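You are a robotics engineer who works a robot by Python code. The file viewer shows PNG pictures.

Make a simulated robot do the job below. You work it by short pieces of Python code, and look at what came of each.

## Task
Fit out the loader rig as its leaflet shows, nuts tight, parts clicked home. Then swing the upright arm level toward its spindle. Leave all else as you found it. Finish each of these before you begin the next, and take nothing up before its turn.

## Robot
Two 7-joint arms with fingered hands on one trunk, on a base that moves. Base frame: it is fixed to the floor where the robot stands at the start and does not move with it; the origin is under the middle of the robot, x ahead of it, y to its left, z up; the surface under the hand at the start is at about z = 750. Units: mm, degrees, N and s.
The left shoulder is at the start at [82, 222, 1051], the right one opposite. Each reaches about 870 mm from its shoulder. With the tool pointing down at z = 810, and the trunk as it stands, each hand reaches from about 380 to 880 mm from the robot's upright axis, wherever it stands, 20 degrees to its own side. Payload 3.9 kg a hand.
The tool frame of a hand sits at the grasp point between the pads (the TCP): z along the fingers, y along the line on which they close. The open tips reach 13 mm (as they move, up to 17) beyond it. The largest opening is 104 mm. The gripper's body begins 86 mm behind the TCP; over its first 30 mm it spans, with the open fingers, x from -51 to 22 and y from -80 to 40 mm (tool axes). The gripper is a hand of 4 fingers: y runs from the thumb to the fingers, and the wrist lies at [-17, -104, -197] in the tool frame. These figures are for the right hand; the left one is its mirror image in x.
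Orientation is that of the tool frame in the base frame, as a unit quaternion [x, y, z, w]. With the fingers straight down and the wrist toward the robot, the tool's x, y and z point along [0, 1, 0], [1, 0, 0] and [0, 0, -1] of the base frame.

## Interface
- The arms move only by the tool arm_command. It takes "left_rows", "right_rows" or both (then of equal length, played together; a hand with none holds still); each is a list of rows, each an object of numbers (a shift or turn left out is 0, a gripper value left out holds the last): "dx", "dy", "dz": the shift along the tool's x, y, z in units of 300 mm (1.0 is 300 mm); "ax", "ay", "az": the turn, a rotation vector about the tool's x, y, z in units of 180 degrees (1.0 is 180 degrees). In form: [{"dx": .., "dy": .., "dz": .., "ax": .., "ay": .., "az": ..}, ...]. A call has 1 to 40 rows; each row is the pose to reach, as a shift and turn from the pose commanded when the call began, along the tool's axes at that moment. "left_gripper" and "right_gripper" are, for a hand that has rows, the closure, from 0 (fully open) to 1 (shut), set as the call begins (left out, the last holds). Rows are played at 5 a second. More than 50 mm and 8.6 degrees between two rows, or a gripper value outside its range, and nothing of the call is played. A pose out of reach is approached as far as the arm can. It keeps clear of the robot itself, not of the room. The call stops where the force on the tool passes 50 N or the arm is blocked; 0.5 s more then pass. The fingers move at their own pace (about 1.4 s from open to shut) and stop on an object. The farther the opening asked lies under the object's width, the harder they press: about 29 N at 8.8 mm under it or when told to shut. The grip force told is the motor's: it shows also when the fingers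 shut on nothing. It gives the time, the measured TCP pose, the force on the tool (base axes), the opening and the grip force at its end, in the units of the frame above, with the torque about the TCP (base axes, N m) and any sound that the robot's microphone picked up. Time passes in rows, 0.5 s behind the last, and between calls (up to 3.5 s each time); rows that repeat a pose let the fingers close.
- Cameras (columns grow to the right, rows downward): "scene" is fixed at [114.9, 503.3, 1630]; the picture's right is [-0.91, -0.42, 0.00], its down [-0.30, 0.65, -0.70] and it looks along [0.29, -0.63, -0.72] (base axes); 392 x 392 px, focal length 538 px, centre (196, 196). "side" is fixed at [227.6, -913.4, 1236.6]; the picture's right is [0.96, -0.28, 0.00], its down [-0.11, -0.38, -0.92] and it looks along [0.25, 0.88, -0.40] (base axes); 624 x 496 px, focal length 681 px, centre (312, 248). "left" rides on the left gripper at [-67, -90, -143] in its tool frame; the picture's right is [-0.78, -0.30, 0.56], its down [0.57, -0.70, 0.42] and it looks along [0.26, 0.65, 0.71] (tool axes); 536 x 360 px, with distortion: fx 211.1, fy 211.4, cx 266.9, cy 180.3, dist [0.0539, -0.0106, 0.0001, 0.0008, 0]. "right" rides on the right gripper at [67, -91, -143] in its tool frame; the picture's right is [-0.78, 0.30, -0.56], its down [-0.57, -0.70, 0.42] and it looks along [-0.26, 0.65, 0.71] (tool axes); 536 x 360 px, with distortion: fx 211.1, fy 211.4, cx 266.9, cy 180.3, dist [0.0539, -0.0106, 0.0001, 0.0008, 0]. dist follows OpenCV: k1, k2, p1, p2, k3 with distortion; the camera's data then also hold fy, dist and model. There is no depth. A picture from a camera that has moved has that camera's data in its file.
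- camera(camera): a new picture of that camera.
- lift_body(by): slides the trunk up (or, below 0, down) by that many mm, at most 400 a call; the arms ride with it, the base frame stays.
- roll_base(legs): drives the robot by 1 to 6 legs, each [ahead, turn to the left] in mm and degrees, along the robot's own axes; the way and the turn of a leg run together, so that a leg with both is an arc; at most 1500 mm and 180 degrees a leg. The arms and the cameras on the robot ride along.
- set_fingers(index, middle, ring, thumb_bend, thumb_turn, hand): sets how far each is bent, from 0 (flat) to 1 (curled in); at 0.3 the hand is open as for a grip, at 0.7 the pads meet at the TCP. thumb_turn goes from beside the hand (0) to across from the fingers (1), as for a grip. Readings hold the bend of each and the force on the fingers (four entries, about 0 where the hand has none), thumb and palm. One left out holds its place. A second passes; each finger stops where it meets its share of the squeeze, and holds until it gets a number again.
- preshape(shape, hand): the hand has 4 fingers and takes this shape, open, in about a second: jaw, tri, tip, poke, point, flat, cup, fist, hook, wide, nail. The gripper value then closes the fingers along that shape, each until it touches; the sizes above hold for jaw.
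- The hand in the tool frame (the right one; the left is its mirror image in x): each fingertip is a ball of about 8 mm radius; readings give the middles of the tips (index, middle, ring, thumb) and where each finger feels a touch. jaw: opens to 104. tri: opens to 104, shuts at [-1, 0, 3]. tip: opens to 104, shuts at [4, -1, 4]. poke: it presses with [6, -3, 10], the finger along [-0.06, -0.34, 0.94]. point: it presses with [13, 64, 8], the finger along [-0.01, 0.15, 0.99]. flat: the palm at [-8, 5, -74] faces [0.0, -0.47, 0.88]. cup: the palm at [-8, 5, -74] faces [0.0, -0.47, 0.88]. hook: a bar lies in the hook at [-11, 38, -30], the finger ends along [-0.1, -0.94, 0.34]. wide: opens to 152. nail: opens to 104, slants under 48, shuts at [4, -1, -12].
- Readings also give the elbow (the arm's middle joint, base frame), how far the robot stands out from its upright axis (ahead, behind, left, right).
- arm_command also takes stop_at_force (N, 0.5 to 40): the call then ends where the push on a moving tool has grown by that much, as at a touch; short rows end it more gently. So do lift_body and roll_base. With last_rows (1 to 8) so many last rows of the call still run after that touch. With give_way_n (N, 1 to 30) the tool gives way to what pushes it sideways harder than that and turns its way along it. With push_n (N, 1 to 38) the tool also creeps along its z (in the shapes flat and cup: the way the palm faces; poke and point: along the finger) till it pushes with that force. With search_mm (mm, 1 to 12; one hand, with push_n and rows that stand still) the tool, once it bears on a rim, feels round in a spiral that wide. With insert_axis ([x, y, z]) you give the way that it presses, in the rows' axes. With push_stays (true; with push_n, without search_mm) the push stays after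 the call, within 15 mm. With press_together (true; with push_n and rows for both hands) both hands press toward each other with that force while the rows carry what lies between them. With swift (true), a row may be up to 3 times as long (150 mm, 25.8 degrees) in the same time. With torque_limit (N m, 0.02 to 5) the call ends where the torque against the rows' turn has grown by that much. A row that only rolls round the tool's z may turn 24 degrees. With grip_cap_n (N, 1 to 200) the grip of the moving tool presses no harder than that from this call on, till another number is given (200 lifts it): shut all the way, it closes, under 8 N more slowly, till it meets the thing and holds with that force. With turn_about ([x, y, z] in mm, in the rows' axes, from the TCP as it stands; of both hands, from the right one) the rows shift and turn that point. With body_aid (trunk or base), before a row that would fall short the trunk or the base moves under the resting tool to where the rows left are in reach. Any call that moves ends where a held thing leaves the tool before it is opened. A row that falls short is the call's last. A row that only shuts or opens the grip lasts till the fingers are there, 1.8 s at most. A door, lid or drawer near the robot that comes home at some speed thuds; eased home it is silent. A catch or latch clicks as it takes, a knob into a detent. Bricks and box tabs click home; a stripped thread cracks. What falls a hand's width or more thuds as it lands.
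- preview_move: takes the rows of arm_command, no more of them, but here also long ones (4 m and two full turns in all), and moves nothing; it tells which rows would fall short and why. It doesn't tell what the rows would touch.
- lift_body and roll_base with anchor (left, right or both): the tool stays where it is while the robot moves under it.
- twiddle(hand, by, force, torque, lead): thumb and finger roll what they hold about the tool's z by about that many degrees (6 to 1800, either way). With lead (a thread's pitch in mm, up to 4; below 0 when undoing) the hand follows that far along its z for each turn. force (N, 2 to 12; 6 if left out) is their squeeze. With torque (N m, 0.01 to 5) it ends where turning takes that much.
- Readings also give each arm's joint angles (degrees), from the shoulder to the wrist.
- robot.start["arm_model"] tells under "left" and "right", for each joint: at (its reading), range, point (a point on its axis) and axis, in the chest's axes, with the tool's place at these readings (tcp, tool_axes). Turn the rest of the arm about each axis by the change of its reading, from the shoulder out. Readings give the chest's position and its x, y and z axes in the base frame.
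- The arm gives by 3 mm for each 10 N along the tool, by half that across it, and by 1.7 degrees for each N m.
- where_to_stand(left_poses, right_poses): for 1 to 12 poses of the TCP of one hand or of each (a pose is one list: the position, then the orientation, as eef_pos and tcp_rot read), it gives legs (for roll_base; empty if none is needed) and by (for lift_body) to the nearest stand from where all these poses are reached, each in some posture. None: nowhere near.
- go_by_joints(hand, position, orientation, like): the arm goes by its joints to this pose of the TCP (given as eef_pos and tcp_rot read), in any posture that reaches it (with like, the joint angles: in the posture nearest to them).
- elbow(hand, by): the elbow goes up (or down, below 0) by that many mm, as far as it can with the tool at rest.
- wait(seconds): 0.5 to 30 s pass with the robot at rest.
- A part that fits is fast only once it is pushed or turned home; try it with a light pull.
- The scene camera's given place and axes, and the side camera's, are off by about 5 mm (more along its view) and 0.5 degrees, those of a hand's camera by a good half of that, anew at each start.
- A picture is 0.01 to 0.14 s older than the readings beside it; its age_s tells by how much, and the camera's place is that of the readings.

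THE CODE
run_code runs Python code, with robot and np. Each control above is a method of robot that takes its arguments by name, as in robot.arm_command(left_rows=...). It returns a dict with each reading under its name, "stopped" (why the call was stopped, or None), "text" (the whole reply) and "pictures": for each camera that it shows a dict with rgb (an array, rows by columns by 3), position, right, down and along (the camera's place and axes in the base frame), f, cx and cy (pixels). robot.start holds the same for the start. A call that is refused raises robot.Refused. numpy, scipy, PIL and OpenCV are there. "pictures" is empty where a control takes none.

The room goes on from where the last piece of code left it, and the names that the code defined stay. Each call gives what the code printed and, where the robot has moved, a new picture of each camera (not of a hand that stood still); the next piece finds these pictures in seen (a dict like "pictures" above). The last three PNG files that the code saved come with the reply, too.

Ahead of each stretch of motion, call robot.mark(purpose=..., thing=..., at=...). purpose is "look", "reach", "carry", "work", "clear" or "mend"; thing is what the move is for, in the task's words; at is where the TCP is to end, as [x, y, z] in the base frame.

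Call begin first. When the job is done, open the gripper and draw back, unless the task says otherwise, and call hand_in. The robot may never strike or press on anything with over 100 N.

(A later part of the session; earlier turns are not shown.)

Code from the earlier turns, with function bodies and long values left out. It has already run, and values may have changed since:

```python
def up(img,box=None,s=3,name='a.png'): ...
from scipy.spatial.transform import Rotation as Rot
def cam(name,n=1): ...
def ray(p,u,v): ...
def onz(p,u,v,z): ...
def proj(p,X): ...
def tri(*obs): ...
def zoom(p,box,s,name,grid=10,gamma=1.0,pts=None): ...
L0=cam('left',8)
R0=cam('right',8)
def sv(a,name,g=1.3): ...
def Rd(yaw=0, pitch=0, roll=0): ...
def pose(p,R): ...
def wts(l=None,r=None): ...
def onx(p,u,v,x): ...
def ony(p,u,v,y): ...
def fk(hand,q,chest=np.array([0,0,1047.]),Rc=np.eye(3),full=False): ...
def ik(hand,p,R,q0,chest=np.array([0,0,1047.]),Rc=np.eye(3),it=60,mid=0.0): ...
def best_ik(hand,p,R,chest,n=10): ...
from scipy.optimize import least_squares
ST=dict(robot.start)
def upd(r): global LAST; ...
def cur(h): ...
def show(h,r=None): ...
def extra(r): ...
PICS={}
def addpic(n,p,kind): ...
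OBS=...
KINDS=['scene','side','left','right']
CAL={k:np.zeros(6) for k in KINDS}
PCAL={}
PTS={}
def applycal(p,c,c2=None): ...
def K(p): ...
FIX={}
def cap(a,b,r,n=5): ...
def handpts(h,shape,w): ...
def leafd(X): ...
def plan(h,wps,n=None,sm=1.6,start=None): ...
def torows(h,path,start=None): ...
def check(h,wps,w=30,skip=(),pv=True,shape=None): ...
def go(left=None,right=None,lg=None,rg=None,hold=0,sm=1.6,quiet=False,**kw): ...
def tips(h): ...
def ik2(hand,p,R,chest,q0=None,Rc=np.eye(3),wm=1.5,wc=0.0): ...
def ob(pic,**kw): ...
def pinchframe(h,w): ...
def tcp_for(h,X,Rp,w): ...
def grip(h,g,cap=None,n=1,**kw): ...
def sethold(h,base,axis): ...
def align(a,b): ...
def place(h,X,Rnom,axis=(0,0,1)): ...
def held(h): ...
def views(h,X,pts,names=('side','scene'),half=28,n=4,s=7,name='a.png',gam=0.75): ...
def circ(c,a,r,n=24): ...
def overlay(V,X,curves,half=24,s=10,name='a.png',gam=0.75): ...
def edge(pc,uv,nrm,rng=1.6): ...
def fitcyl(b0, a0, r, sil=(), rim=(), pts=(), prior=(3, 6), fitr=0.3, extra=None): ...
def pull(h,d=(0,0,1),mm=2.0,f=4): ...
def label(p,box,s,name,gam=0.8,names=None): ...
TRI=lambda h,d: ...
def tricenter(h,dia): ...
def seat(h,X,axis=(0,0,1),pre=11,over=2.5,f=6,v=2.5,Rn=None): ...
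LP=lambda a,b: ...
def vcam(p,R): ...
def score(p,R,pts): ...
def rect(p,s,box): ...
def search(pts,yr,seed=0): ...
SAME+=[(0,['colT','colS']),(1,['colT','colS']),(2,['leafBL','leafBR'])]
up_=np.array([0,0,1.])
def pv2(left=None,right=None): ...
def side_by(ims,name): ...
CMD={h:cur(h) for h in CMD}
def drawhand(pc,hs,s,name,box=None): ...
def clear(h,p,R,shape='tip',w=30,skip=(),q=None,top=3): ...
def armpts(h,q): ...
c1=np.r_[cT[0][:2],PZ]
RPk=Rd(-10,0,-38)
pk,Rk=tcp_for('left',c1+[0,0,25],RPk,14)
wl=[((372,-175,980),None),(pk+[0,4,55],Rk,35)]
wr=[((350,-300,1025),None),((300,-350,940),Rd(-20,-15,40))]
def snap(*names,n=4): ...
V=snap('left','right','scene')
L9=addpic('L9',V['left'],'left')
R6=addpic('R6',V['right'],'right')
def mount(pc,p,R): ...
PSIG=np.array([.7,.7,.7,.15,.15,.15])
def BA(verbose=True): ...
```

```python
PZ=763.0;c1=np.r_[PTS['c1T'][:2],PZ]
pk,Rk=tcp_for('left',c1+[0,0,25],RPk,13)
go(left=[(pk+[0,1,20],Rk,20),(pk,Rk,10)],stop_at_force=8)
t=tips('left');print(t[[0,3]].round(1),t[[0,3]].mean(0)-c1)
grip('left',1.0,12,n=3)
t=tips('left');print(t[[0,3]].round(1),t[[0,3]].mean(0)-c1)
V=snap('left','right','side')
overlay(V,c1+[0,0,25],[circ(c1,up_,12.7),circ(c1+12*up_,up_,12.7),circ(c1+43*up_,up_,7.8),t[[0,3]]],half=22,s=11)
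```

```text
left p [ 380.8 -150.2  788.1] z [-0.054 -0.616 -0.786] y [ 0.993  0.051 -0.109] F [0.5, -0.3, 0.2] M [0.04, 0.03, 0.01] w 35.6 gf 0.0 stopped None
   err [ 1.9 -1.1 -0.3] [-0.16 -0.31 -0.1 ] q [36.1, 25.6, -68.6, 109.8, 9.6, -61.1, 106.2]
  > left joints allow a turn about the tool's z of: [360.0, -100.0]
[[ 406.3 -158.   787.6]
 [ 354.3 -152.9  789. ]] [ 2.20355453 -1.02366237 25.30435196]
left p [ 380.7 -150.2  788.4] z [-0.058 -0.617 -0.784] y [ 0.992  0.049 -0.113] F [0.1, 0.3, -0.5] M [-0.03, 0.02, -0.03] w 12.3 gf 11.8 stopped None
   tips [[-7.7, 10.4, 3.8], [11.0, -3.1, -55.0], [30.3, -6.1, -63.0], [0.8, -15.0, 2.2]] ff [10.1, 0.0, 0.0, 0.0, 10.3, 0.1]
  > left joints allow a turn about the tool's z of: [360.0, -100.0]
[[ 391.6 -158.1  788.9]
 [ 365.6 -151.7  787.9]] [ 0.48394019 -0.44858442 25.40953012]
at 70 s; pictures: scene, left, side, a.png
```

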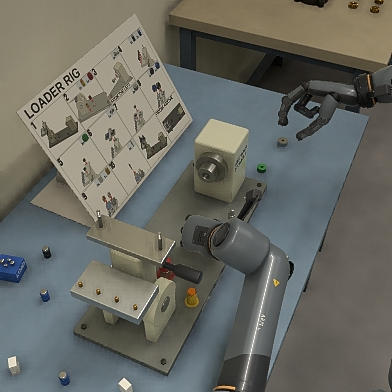

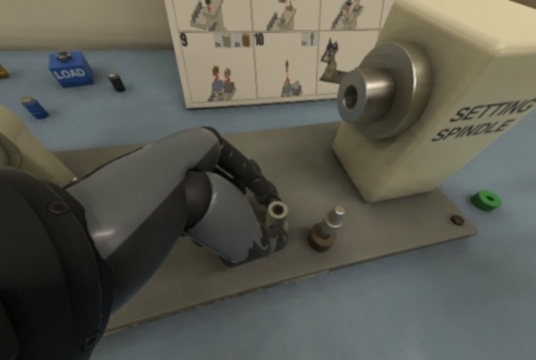

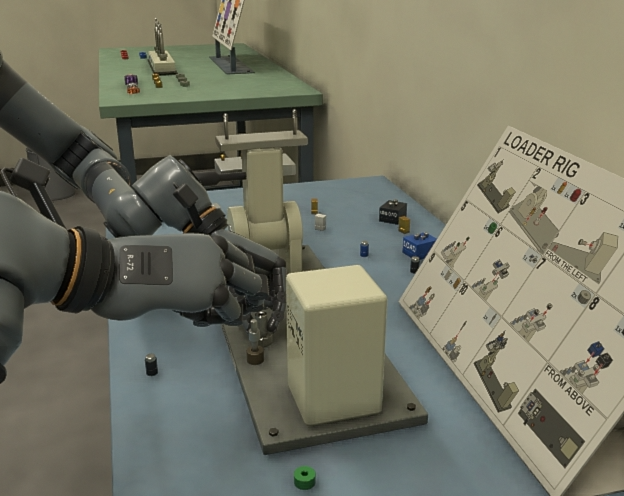

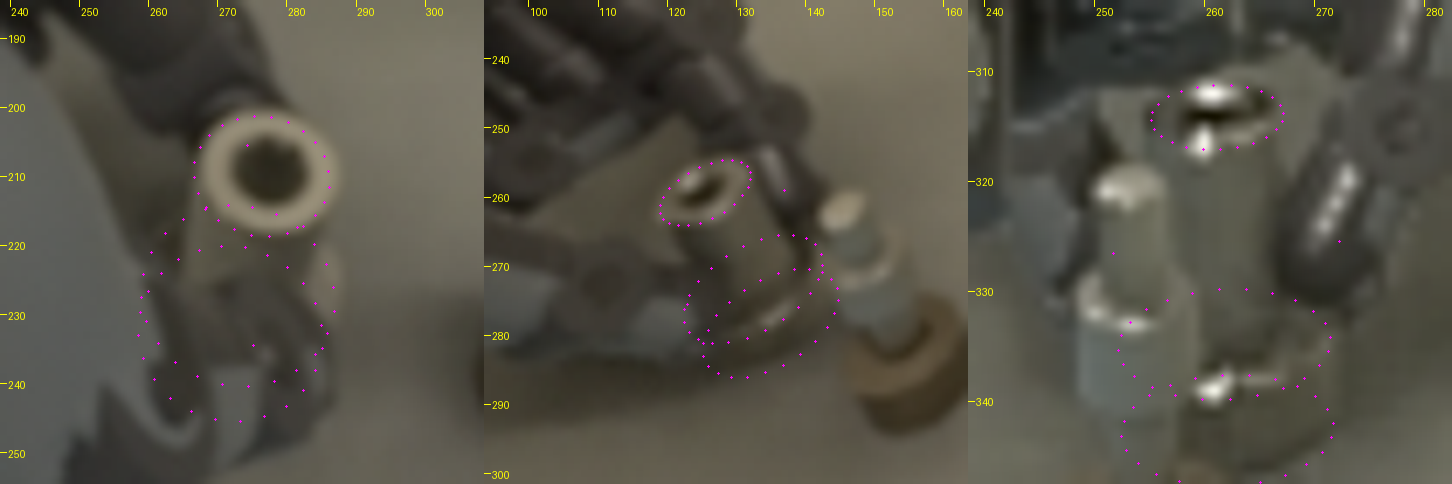

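```python
sethold('left',c1,[0,0,1])
RPlay=Rd(-25,0,26);LAY=np.array([387,-122,PZ])
pa,Ra=tcp_for('left',LAY+[0,0,34],Rd(-18,0,-5),13);pb,Rb=tcp_for('left',LAY+[0,0,28],RPlay,13)
wl=[(CMD['left'][0]+[1,4,9],None,10),(pa,Ra,15),(pb,Rb,10)]
check('left',wl,w=14)
```

```text
left 12 rows; q end [  71.   11.  -93.   97.   21. -100.   86.] err 0.0 min margin 15 [(11.7, 'plate', 0, [38, 8, -22]), (17.9, 'handle', 11, [999, 999, 13]), (23.1, 'holder', 0, [0, -15, 2]), (25.9, 'ped', 1, [38, 26, -62])]
every row is in reach
left fingertips at the last pose, as now bent (base frame): [[397.0, -128.0, 791.0], [374.0, -131.0, 850.0], [372.0, -116.0, 865.0], [374.0, -115.0, 793.0]]
at 70 s; pictures: scene, side
```

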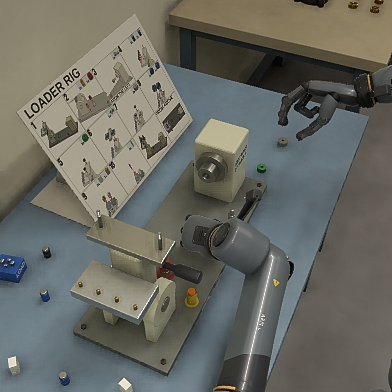

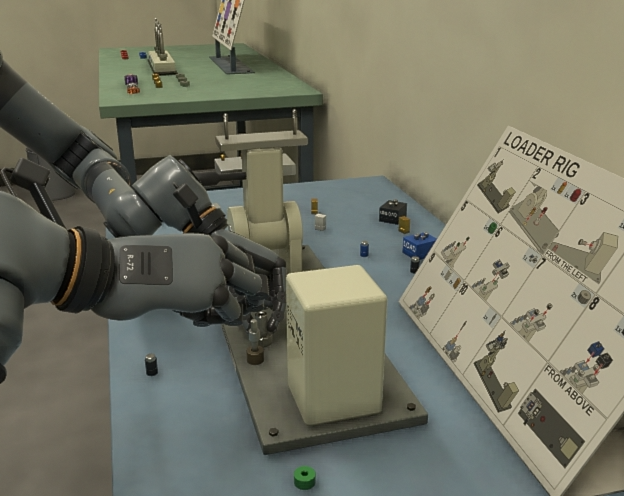

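```python
robot.mark(purpose='mend',thing='collet, laid on its side to grip it anew',at=[float(x) for x in pb])
go(left=wl,hold=1);print(ST['left_elbow'],ST['left_fingertips'],ST['left_finger forces'])
b,a=held('left');print(b,a)
def colc(b,a): return [circ(b,a,12.7),circ(b+12*a,a,12.7),circ(b+43*a,a,8)]
V=snap('left','right','side')
overlay(V,b+20*a,colc(b,a),half=24,s=11)
print(clear('left',*cur('left'),'tip',14,(),ST['left_joint angles'],4))
```

```text
left p [ 387.8 -121.2  796.5] z [ 0.229  0.373 -0.899] y [ 0.962 -0.23   0.149] F [-0.8, 0.7, -1.2] M [0.03, 0.02, 0.0] w 11.9 gf 11.5 stopped None
   err [ 0.1 -1.1  0.5] [-0.12  0.17 -0.18] q [65.2, 10.3, -89.0, 96.3, 15.7, -101.0, 81.2]
  > left joints allow a turn about the tool's z of: [160.0, -60.0]
[246.8, 194.1, 994.0] [[-8.0, 10.7, 2.9], [11.3, -2.4, -57.7], [29.2, -4.8, -64.3], [0.2, -15.0, 2.2]] [10.5, 0.0, 0.0, 0.0, 10.5, 0.0]
[ 394.97225802 -101.57043579  781.24055726] [-0.37997004 -0.81490857  0.4376606 ]
[(18.3, 'handle', [999, 999, 13]), (20.0, 'plate', [0, -15, 2]), (36.0, 'table', [0, -15, 2]), (39.4, 'shaft', [0, -30, -45])]
at 73 s; pictures: scene, left, side, a.png
```

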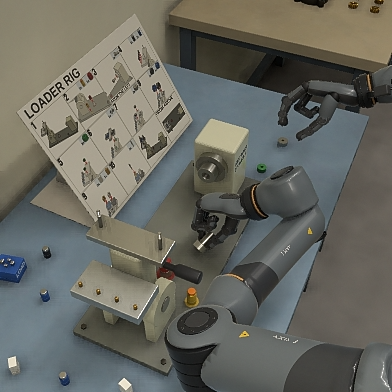

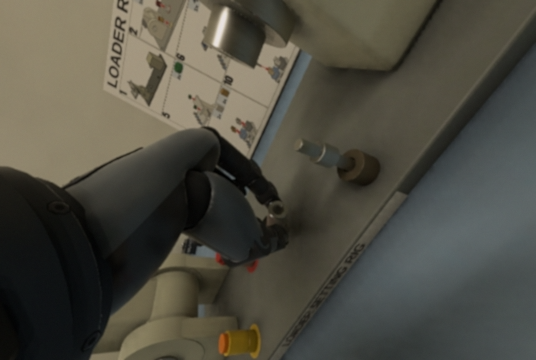

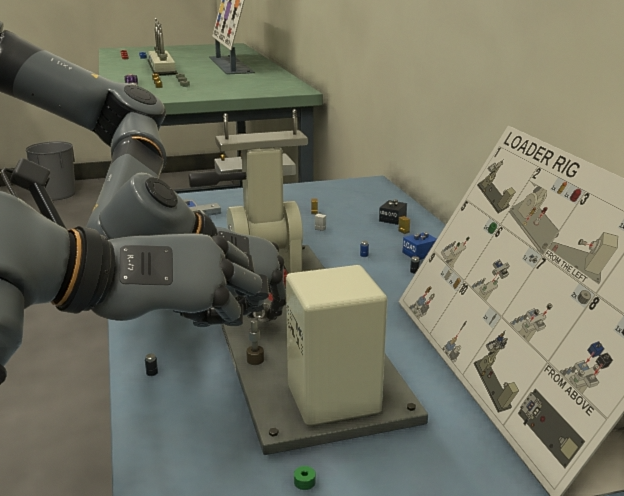

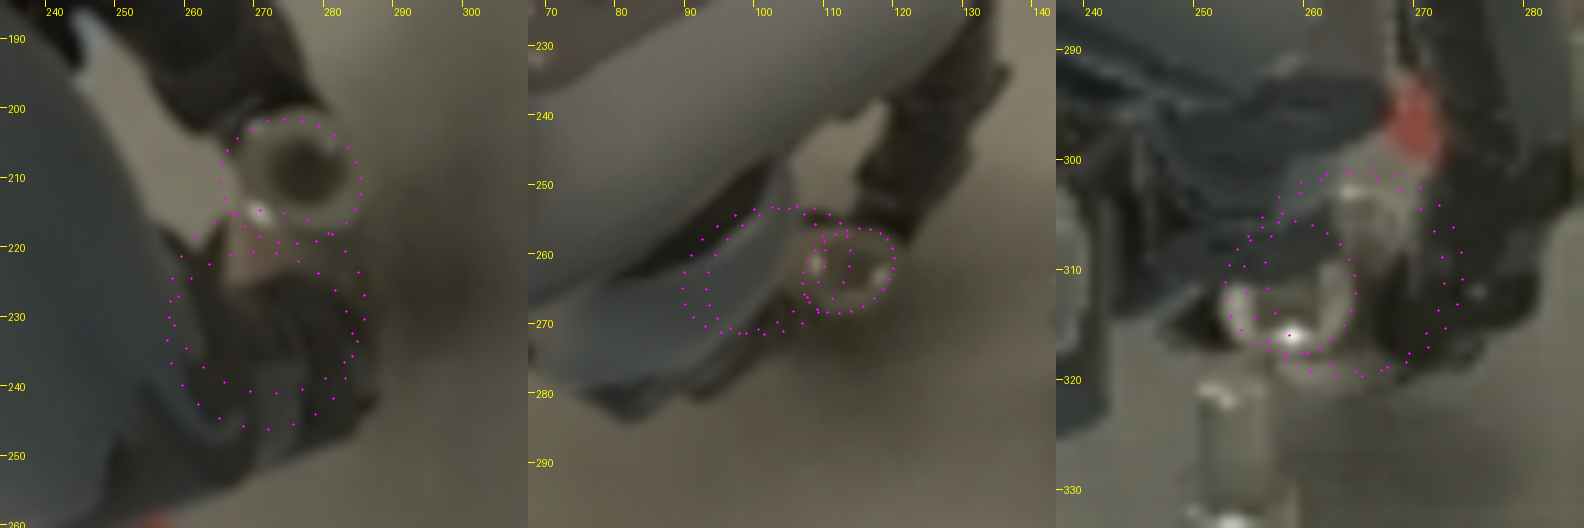

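```python
p,R=CMD['left'];ah=np.r_[a[:2],0];ah/=np.linalg.norm(ah)
go(left=[(p+[0,0,-9],R,3)],stop_at_force=2,sm=0.8)
p,R=CMD['left'];t=tips('left');hgt=t[[0,3],2].mean()-PZ;print('pinch height',hgt)
grip('left',1.0,2,n=1)
go(left=[(p+[0,0,-(hgt-13.5)]+ah*4,R,2.5)],stop_at_force=6,sm=0.8,hold=1)
print(ST['left_fingertips'],ST['left_finger forces'])
V=snap('left','right','scene')
t=tips('left');m=t[[0,3]].mean(0);a2=ah*np.cos(0.0)+[0,0,0.0];b2=m-25*a2
overlay(V,m,colc(b2,a2),half=24,s=11)
```

```text
left p [ 388.2 -121.7  790.2] z [ 0.229  0.373 -0.899] y [ 0.962 -0.23   0.149] F [0.3, -0.3, 0.2] M [0.02, -0.02, -0.01] w 11.9 gf 12.0 stopped stopped in row 4 (left hand): the force on the tool changed by as much as was asked; the commanded pose now lies on the row's line, as far along as the tool got
   err [ 0.5 -1.2  3. ] [-0.07  0.1  -0.11] q [64.7, 10.0, -89.4, 95.5, 15.2, -100.4, 81.4]
  > left joints allow a turn about the tool's z of: [160.0, -30.0]
  > stopped in row 4 (left hand): the force on the tool changed by as much as was asked; the commanded pose now lies on the row's line, as far along as the tool got
pinch height 22.98164903325437
left p [ 388.3 -121.8  790.4] z [ 0.229  0.373 -0.899] y [ 0.962 -0.23   0.149] F [0.2, -0.1, 1.4] M [0.0, -0.01, 0.02] w 11.4 gf 3.7 stopped None
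   tips [[-8.0, 10.7, 2.9], [11.3, -2.4, -57.7], [29.2, -4.8, -64.3], [-0.8, -16.2, 4.0]] ff [5.1, 0.1, 0.1, 0.1, 5.0, 0.0]
  > left joints allow a turn about the tool's z of: [160.0, -30.0]
left p [ 384.8 -124.2  781. ] z [ 0.23   0.371 -0.9  ] y [ 0.961 -0.231  0.151] F [0.6, -0.9, 0.6] M [0.0, 0.02, 0.04] w 14.3 gf 2.2 stopped None
   err [-1.7  1.1  0.3] [-0.09 -0.05 -0.09] q [64.1, 9.2, -90.2, 94.3, 14.6, -99.8, 82.0]
  > left joints allow a turn about the tool's z of: [160.0, -30.0]
[[-8.7, 11.9, 3.7], [10.3, -4.7, -50.2], [30.1, -5.9, -58.0], [-1.3, -16.1, 2.3]] [2.0, 0.0, 0.0, 0.1, 3.0, 0.0]
at 77 s; pictures: scene, left, side, a.png
```

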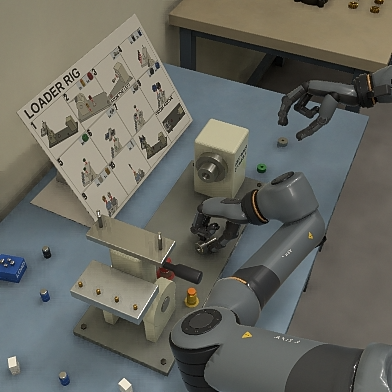

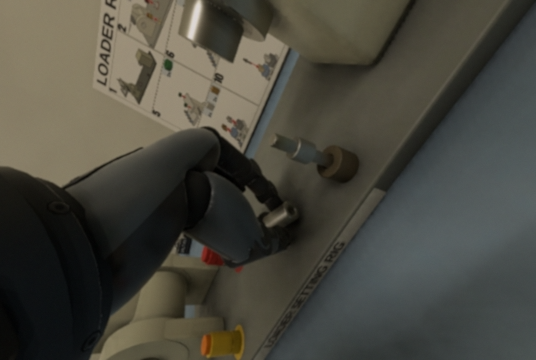

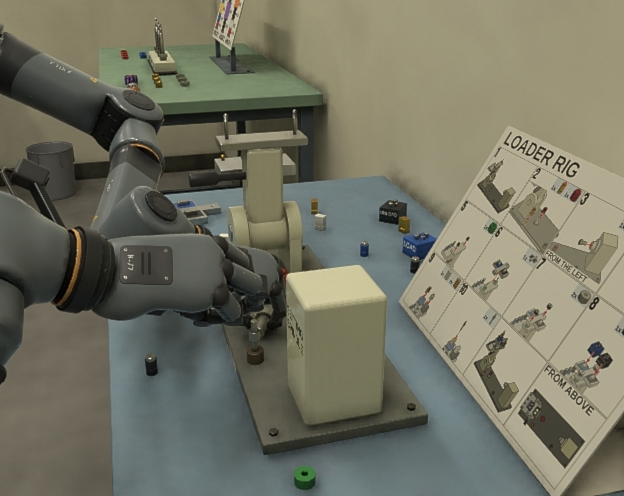

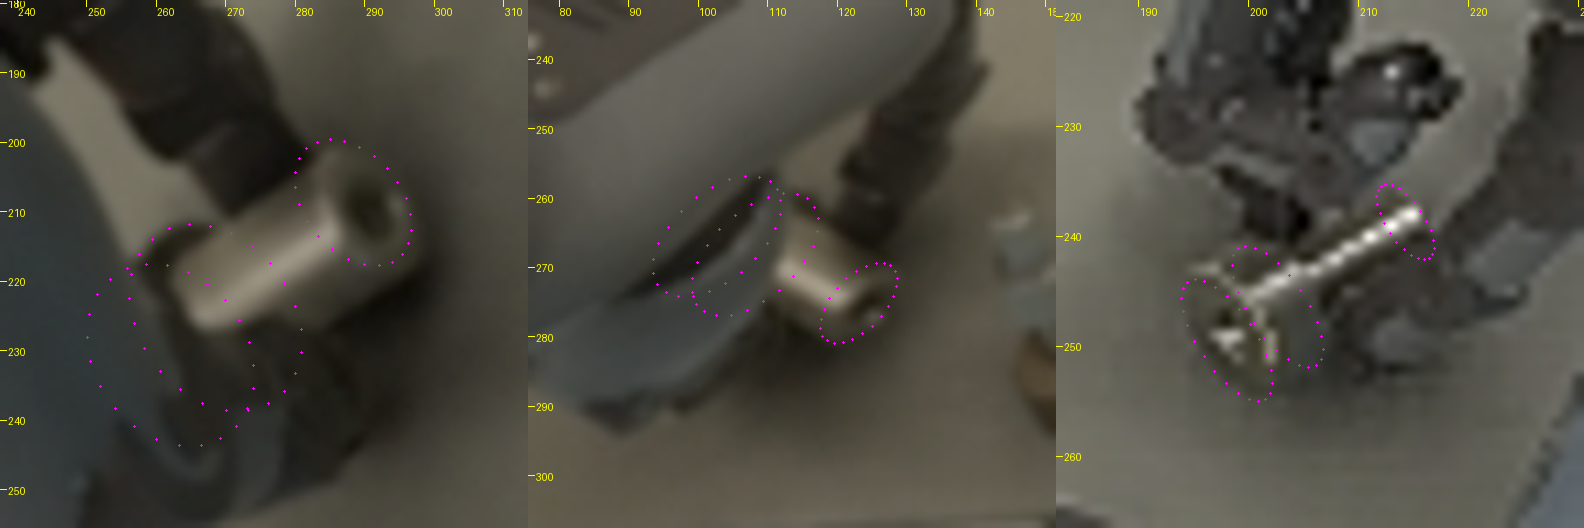

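```python
grip('left',0.77,n=1)
RPre=Rd(-25,0,-8)
m2=np.r_[(m-ah*3.5)[:2],PZ+13]
pr,Rr=tcp_for('left',m2,RPre,13)
go(left=[(pr,Rr,10)],hold=1)
V=snap('left','right','scene')
t=tips('left');print(t[[0,3]].round(1),t[[0,3]].mean(0))
a2=ah*np.cos(0.15)+[0,0,-np.sin(0.15)];b2=np.r_[(m-25*ah)[:2],PZ+14.3]
overlay(V,m,colc(b2,a2)+[t[[0,3]]],half=24,s=11)
```

```text
left p [ 385.  -124.   781.3] z [ 0.229  0.373 -0.899] y [ 0.962 -0.23   0.149] F [0.0, -0.4, 2.8] M [-0.01, 0.05, -0.04] w 22.8 gf 0.0 stopped None
   tips [[-7.9, 16.3, 4.1], [10.3, -4.7, -50.2], [30.1, -5.9, -58.0], [-0.3, -21.0, 1.7]] ff [0.1, 0.0, 0.0, 0.0, 2.0, 0.1]
  > left joints allow a turn about the tool's z of: [160.0, -30.0]
left p [ 385.3 -119.1  779.3] z [-0.013 -0.143 -0.99 ] y [ 0.983 -0.181  0.013] F [0.6, -0.5, 0.4] M [0.0, 0.01, 0.0] w 24.1 gf 0.0 stopped None
   err [-0.6  0.7  0.2] [ 0.23 -0.01  0.02] q [51.2, 25.8, -77.5, 108.2, 17.1, -75.9, 87.9]
  > left joints allow a turn about the tool's z of: [70.0, -60.0]
[[ 401.9 -131.7  776. ]
 [ 364.1 -115.2  775.9]] [ 383.01152234 -123.48768309  775.92344746]
at 80 s; pictures: scene, left, side, a.png
```

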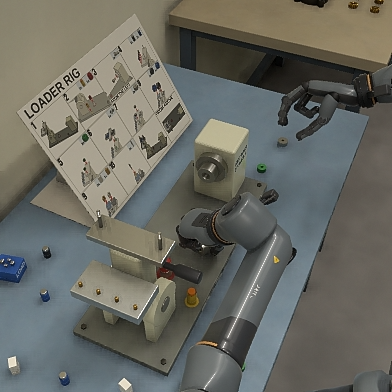

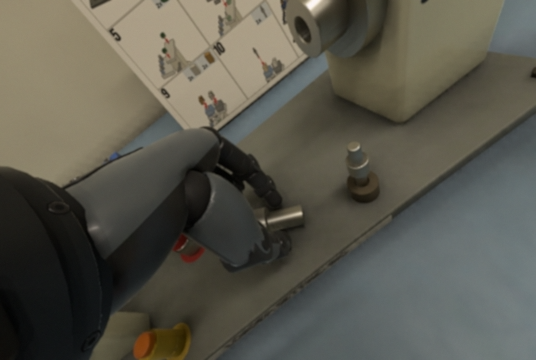

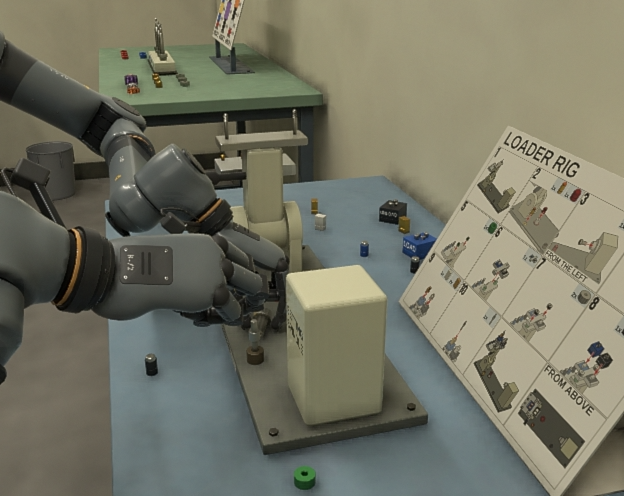

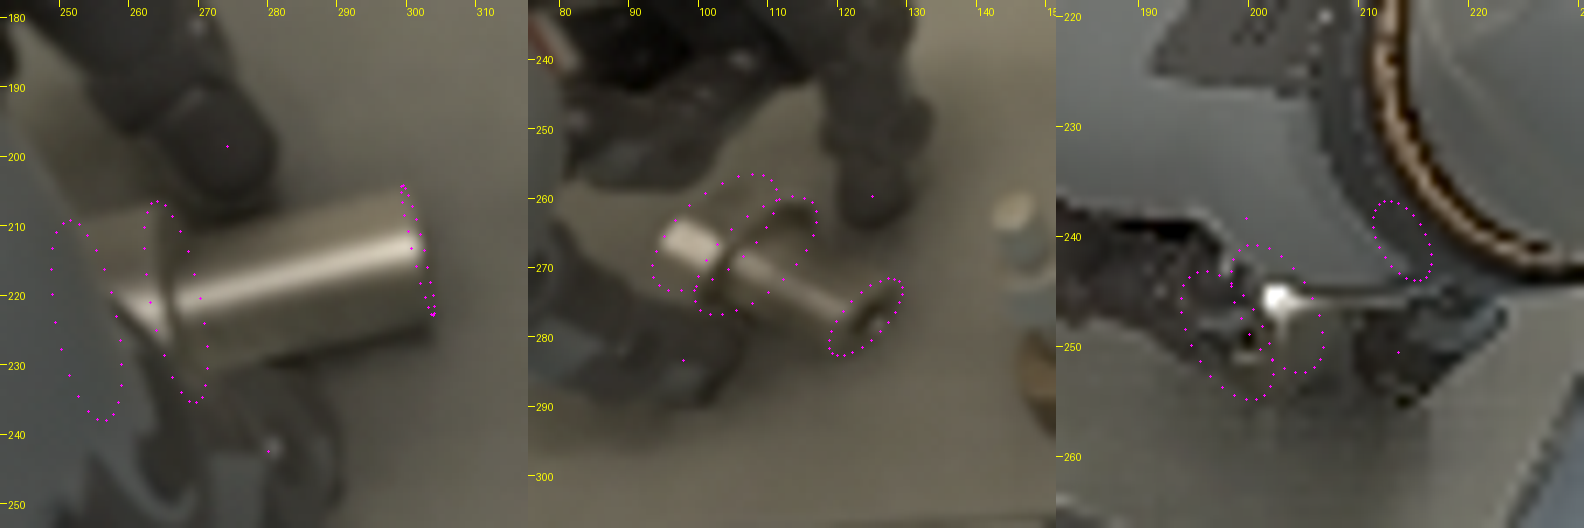

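```python
go(left=[(CMD['left'][0]+[-0.3,0,-1.5],None,3)],sm=0.5,quiet=True)
grip('left',1.0,12,n=3)
go(left=[(CMD['left'][0]+[0,0,10],None,6)],sm=0.8,hold=2)
print(ST['left_fingertips'],ST['left_finger forces'])
V=snap('left','right','scene')
t=tips('left');m=t[[0,3]].mean(0);b2=m-21.5*a2
overlay(V,m,colc(b2,a2)+[t[[0,3]]],half=24,s=11)
```

```text
> left joints allow a turn about the tool's z of: [70.0, -60.0]
left p [ 385.4 -119.2  778.2] z [-0.012 -0.142 -0.99 ] y [ 0.984 -0.18   0.014] F [0.5, -0.1, 1.5] M [0.04, 0.05, 0.02] w 12.0 gf 5.4 stopped None
   tips [[-7.8, 10.5, 4.6], [10.2, -2.5, -54.6], [30.4, -5.7, -62.3], [0.0, -16.1, 1.5]] ff [4.9, 0.1, 0.0, 0.1, 6.9, 0.1]
  > left joints allow a turn about the tool's z of: [70.0, -60.0]
left p [ 385.1 -120.1  786.7] z [-0.012 -0.142 -0.99 ] y [ 0.984 -0.18   0.014] F [-0.1, 0.0, -0.9] M [0.01, 0.01, -0.01] w 11.4 gf 11.4 stopped None
   err [-0.2 -0.6 -1.4] [ 0.12 -0.05  0.05] q [51.6, 25.8, -76.8, 109.1, 17.7, -76.9, 87.5]
  > left joints allow a turn about the tool's z of: [70.0, -90.0]
[[-8.4, 10.1, 4.1], [10.6, -3.2, -57.2], [29.8, -5.0, -64.2], [1.2, -15.3, 2.5]] [10.3, 0.1, 0.1, 0.1, 10.2, 0.0]
at 84 s; pictures: scene, left, side, a.png
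```

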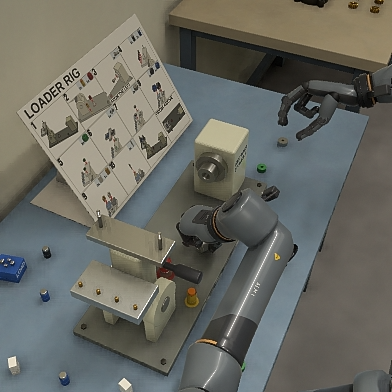

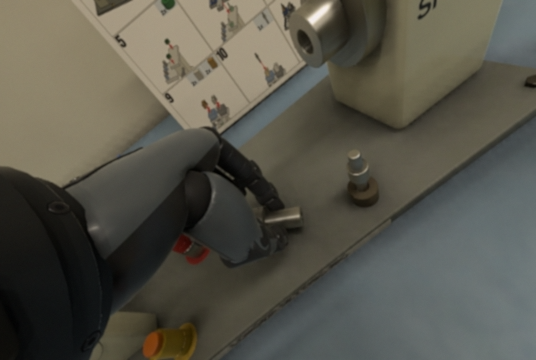

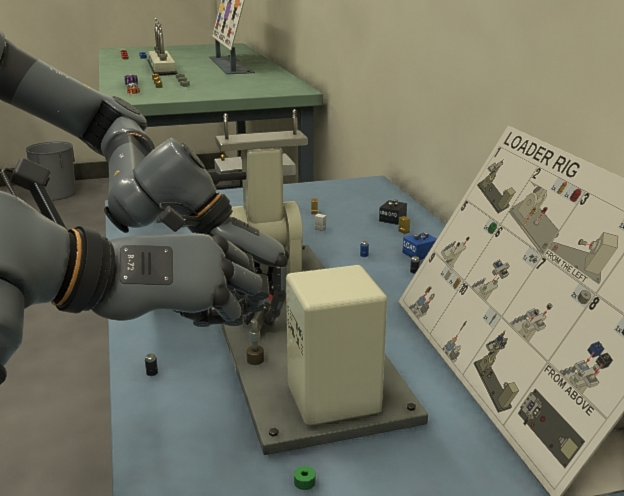

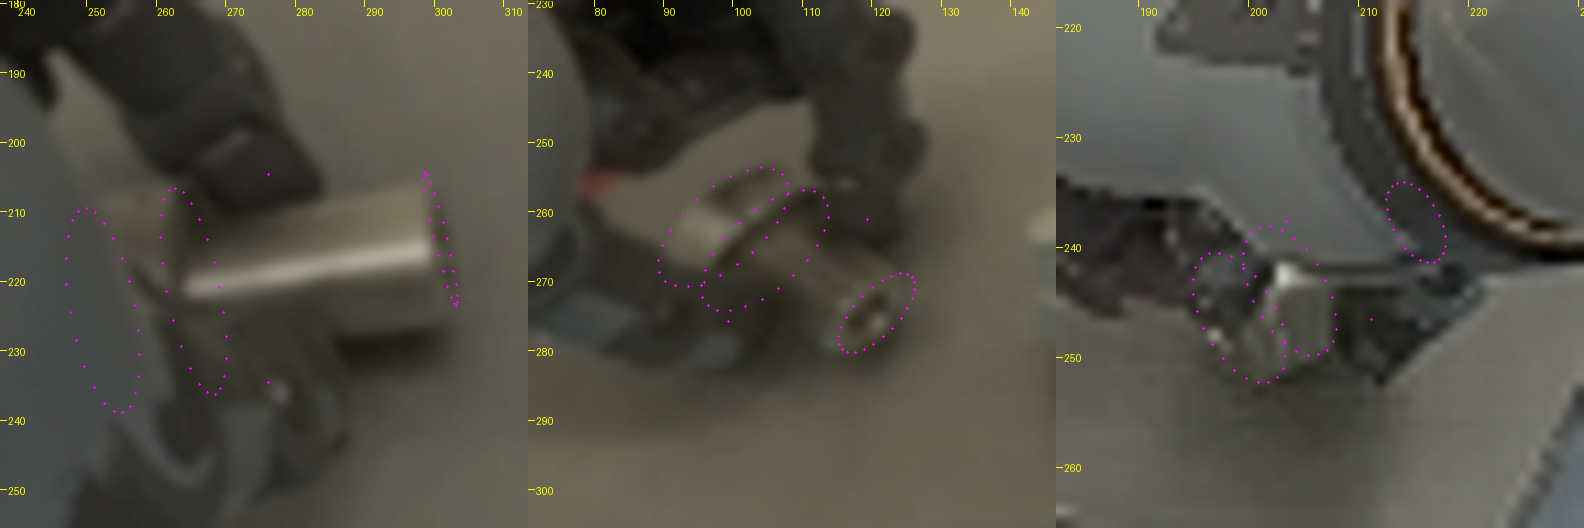

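```python
vl,vr=V['left'],V['right']
sil=[(vl,edge(vl,uv,(0,1))) for uv in[(286,207.8),(296,206.3),(288,228.3),(299,227)]]
rim=[(vl,edge(vl,(301.3,216),(1,0)),43,8)]
b,a=fitcyl(b2,a2,8,sil,rim,[(vr,(119.8,274.6),43)],prior=(2,4),extra=lambda b,a:np.cross(m-b,a)/0.8)
sethold('left',b,a);print('pinch s',(m-b)@a)
SP=PTS['spin'].copy();AX=np.array([0,-1.,0])
pn,Rn=tcp_for('left',SP,Rot.from_euler('y',-25,degrees=True)*Rd(0,0,-17),13)
ppre,Rpre=place('left',SP-AX*(43+12),Rn,AX);print(ppre,Rpre.as_matrix().round(2))
wl=[(CMD['left'][0]+[4,-4,30],None,25),(ppre+[-8,18,-4],Rpre,30),(ppre,Rpre,15)]
check('left',wl+[(ppre+AX*23,Rpre)],w=13)
```

```text
base [ 391.9 -102.7  788.4] axis [-0.435 -0.875 -0.212] r 8.14 sd [0.9 0.5 1.2 2.  1.4 0.1] res [-0.4  0.2 -0.5  1.3 -0.2 -0.7  0.9  0.6 -0.2 -0.3]
pinch s 23.609049227049766
[ 430.54316892 -184.15180278  866.59476873] [[-0.1   0.89  0.45]
 [ 0.9   0.27 -0.34]
 [-0.42  0.37 -0.83]]
left 10 rows; q end [ 47.   4. -73.  91. -18. -85. 110.] err 0.0 min margin 27 [(0.2, 'nose', 9, [0, -14, 2]), (19.9, 'plate', 0, [0, -14, 2]), (21.2, 'flange', 9, [0, -14, 2]), (30.8, 'ped', 0, [38, 20, -30])]
every row is in reach
left fingertips at the last pose, as now bent (base frame): [[443.0, -212.0, 871.0], [402.0, -178.0, 908.0], [395.0, -159.0, 905.0], [419.0, -210.0, 859.0]]
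at 84 s; pictures: scene, side
```

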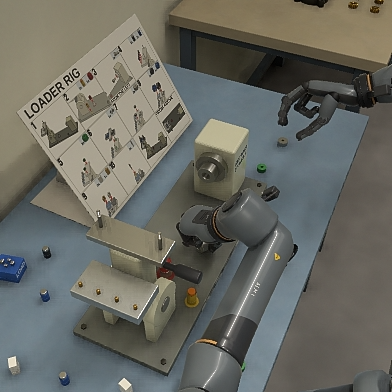

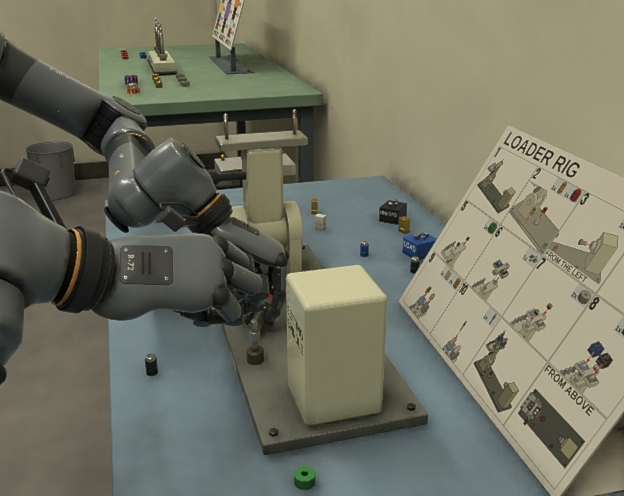

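```python
robot.mark(purpose='carry',thing='collet to the spindle',at=[float(x) for x in ppre+AX*23])
go(left=wl,hold=1);print(ST['left_fingertips'],ST['left_finger forces'])
b,a=held('left');V=snap('left','right','scene',n=6)
spc=[circ(SP,AX,8.2),circ(SP,AX,20)]
overlay(V,SP-AX*20,colc(b,a)+spc,half=26,s=10)
overlay({n:V[n] for n in('left','right')},SP-AX*20,[],half=22,s=18,name='b.png',gam=0.65)
```

```text
left p [ 431.1 -183.4  867.4] z [ 0.444 -0.341 -0.828] y [0.89  0.273 0.365] F [-0.6, 0.5, -1.0] M [-0.02, 0.07, 0.0] w 12.5 gf 12.5 stopped None
   err [0.6 0.8 0.8] [-0.12  0.32 -0.08] q [52.7, 11.2, -78.3, 96.9, -11.5, -86.7, 116.7]
  > left joints allow a turn about the tool's z of: [250.0, -50.0]
[[-8.4, 10.1, 4.1], [10.6, -3.2, -57.2], [29.8, -5.0, -64.2], [-0.4, -15.2, 2.2]] [10.9, 0.0, 0.0, 0.1, 11.2, 0.0]
at 86 s; pictures: scene, left, side, a.png, b.png
```

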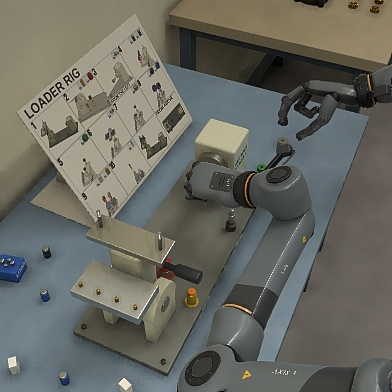

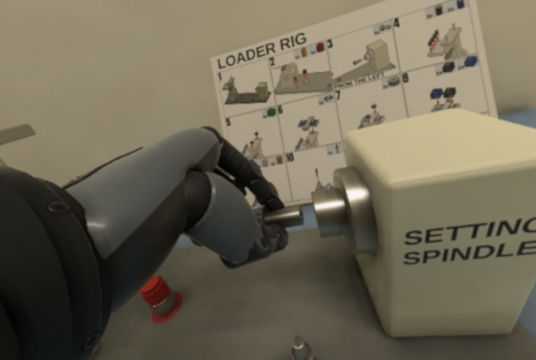

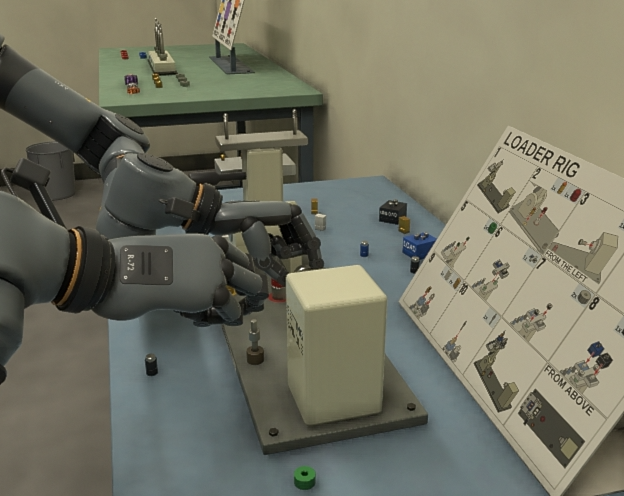

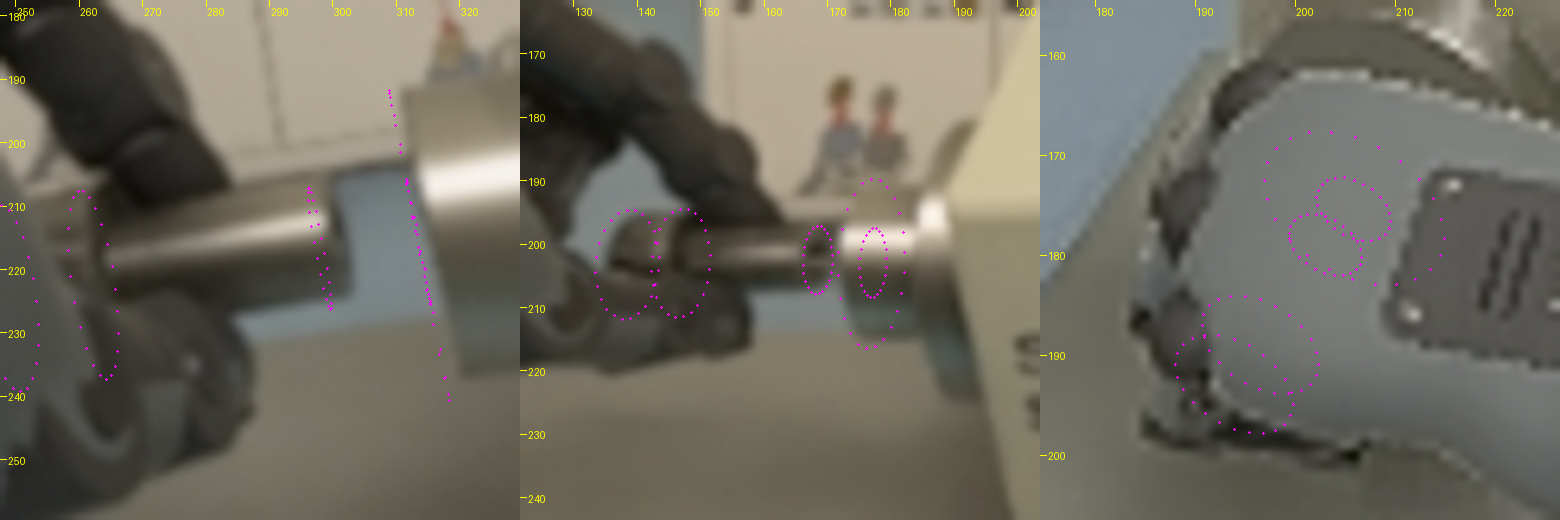

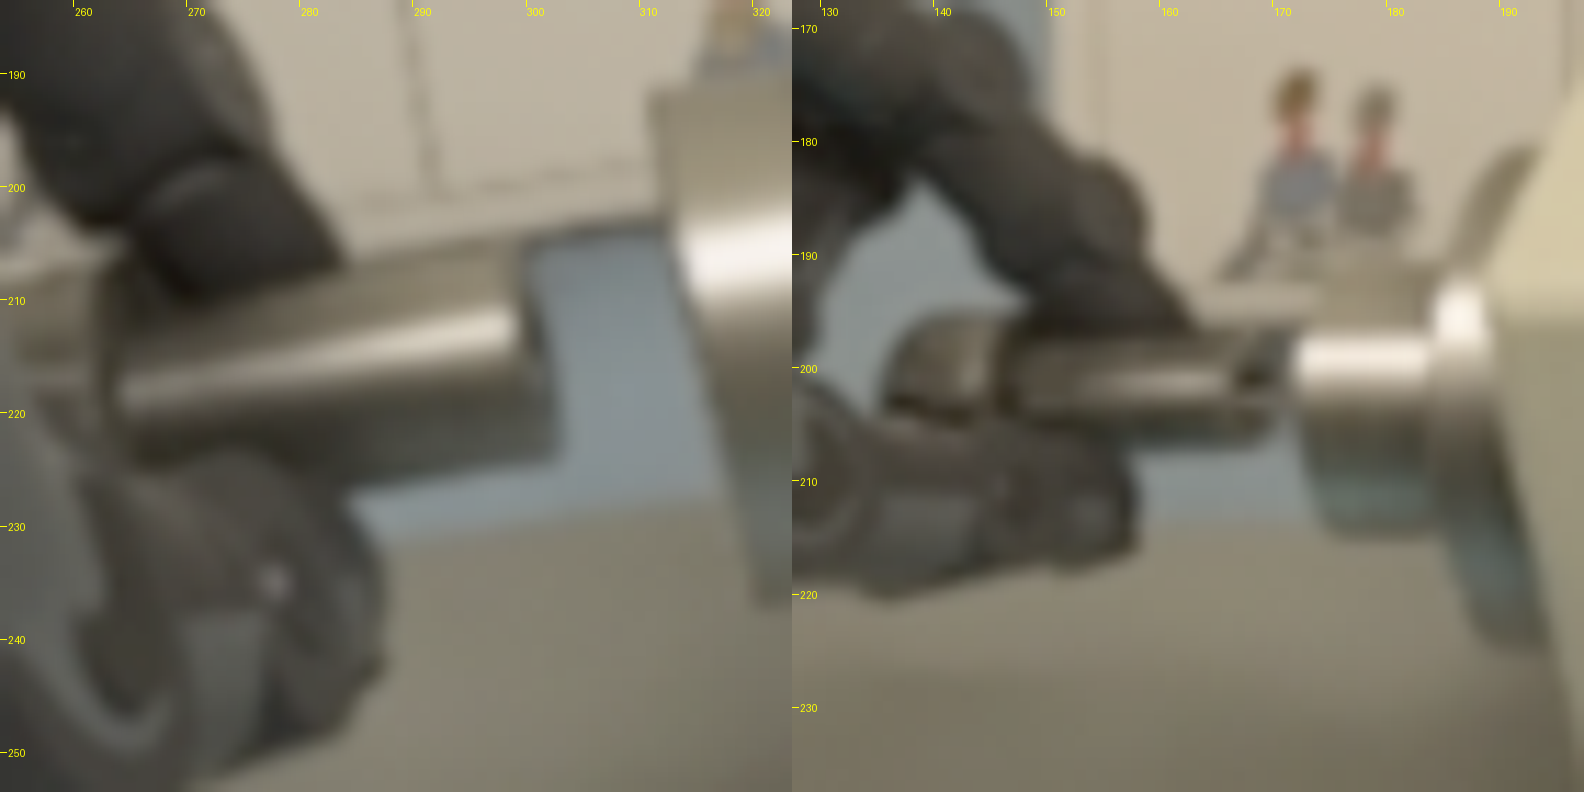

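```python
t=tips('left');m=t[[0,3]].mean(0);print('pinch mid - spindle',(m-SP).round(1),'tip',(b+43*a-SP).round(1))
dv=np.array([0.8,0,-0.6]);uv_=np.array([0.6,0,0.8])
pm,Rm_=cur('left');off=CMD['left'][0]-pm;print('cmd-meas',off.round(1))
dep=0.5*((m+off-SP)@dv)+0.5*((b+43*a+off-SP)@dv);print('depth err',dep)
p,R=CMD['left'];p1=p-1.6*uv_-dep*dv
gap=12.0   # tip to face, from the left picture
robot.mark(purpose='work',thing='collet into the spindle bore',at=[float(x) for x in p1+AX*23])
go(left=[(p1+AX*7,R,6),(p1+AX*(gap+11),R,2.5)],stop_at_force=3,sm=1.0)
print('advance',(cur('left')[0]-pm).round(1),ST['left_fingertips'])
V=snap('left','right',n=3);overlay(V,SP-AX*15,[],half=22,s=14,gam=0.65)
```

```text
pinch mid - spindle [ 0.6 31.5  1.9] tip [ 0.5 12.7  0.9]
cmd-meas [-0.3 -0.5 -0.5]
depth err -0.36181456556251984
left p [ 430.9 -194.3  864.8] z [ 0.446 -0.34  -0.828] y [0.889 0.274 0.367] F [0.5, 0.7, -0.7] M [-0.02, -0.01, -0.02] w 12.5 gf 12.1 stopped stopped in row 6 (left hand): the force on the tool changed by as much as was asked; the commanded pose now lies on the row's line, as far along as the tool got
   err [ 0.8 12.6 -0.6] [-0.02  0.12  0.07] q [53.7, 9.3, -78.9, 94.6, -11.1, -86.5, 117.5]
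  > left joints allow a turn about the tool's z of: [240.0, -50.0]
  > stopped in row 6 (left hand): the force on the tool changed by as much as was asked; the commanded pose now lies on the row's line, as far along as the tool got
advance [ -0.2 -10.9  -2.6] [[-8.4, 10.1, 4.1], [10.6, -3.2, -57.2], [29.8, -5.0, -64.2], [-0.4, -15.2, 2.2]]
at 88 s; pictures: scene, left, side, a.png
```

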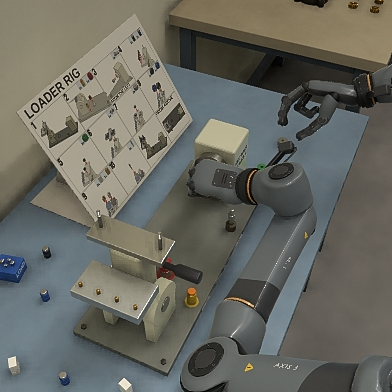

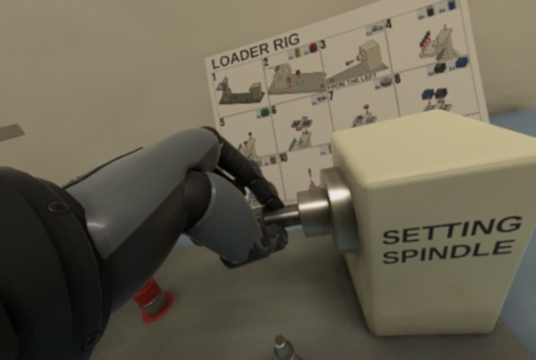

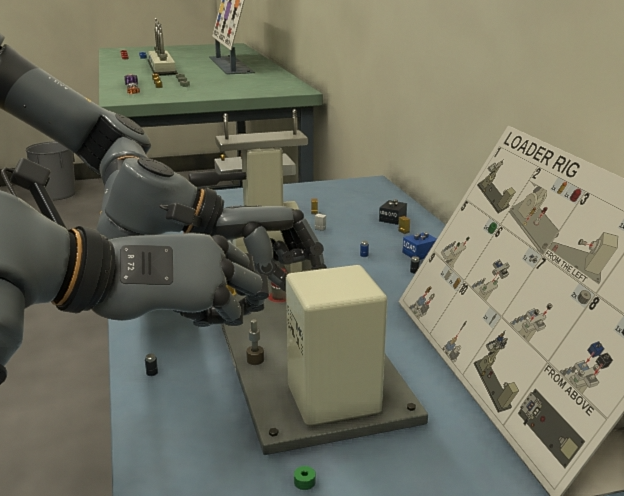

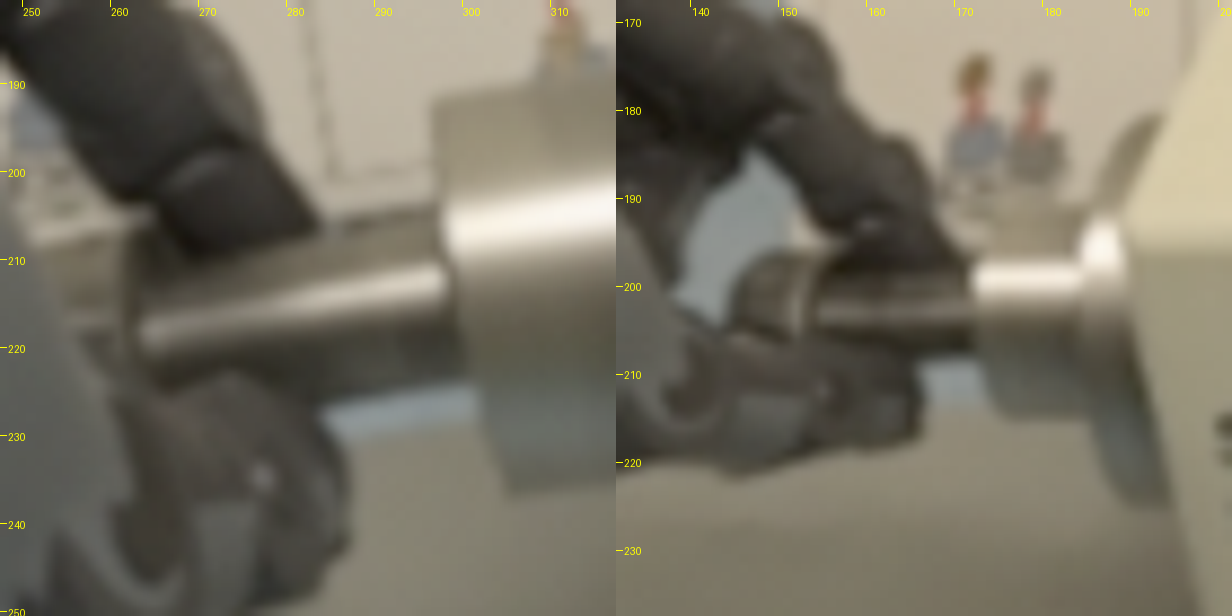

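```python
def feel(h,axis,push=6,mm=3,n=3,cap=None):
    p0,R=cur(h);a={h+'_rows':[dict(dx=0.0)]*n}
    if cap:a['grip_cap_n']=cap
    r=upd(robot.arm_command(**a,push_n=push,search_mm=mm,insert_axis=[float(x) for x in CMD[h][1].inv().apply(axis)]))
    CMD[h]=cur(h);show(h);extra(r);print('moved',(cur(h)[0]-p0).round(1),ST[h+'_fingertips']);return r
feel('left',AX,push=5,mm=3,cap=16)
V=snap('left','right',n=3);overlay(V,SP-AX*15,[],half=22,s=14,gam=0.65)
```

```text
left p [ 432.6 -208.6  863.2] z [ 0.452 -0.326 -0.83 ] y [0.885 0.277 0.374] F [-2.1, 4.8, -1.0] M [0.01, 0.0, 0.0] w 10.4 gf 15.8 stopped stopped in row 3 (left hand): it sank and bears again, or is held from two sides; the commanded pose is now the measured one
  > left joints allow a turn about the tool's z of: [220.0, -40.0]
  > the left tool went since the first touch: [1.7, -13.0, -0.9]
  > stopped in row 3 (left hand): it sank and bears again, or is held from two sides; the commanded pose is now the measured one
moved [  1.7 -14.3  -1.6] [[-8.4, 10.1, 4.1], [10.6, -3.2, -57.2], [29.8, -5.0, -64.2], [0.0, -14.7, 2.0]]
at 93 s; pictures: scene, left, side, a.png
```

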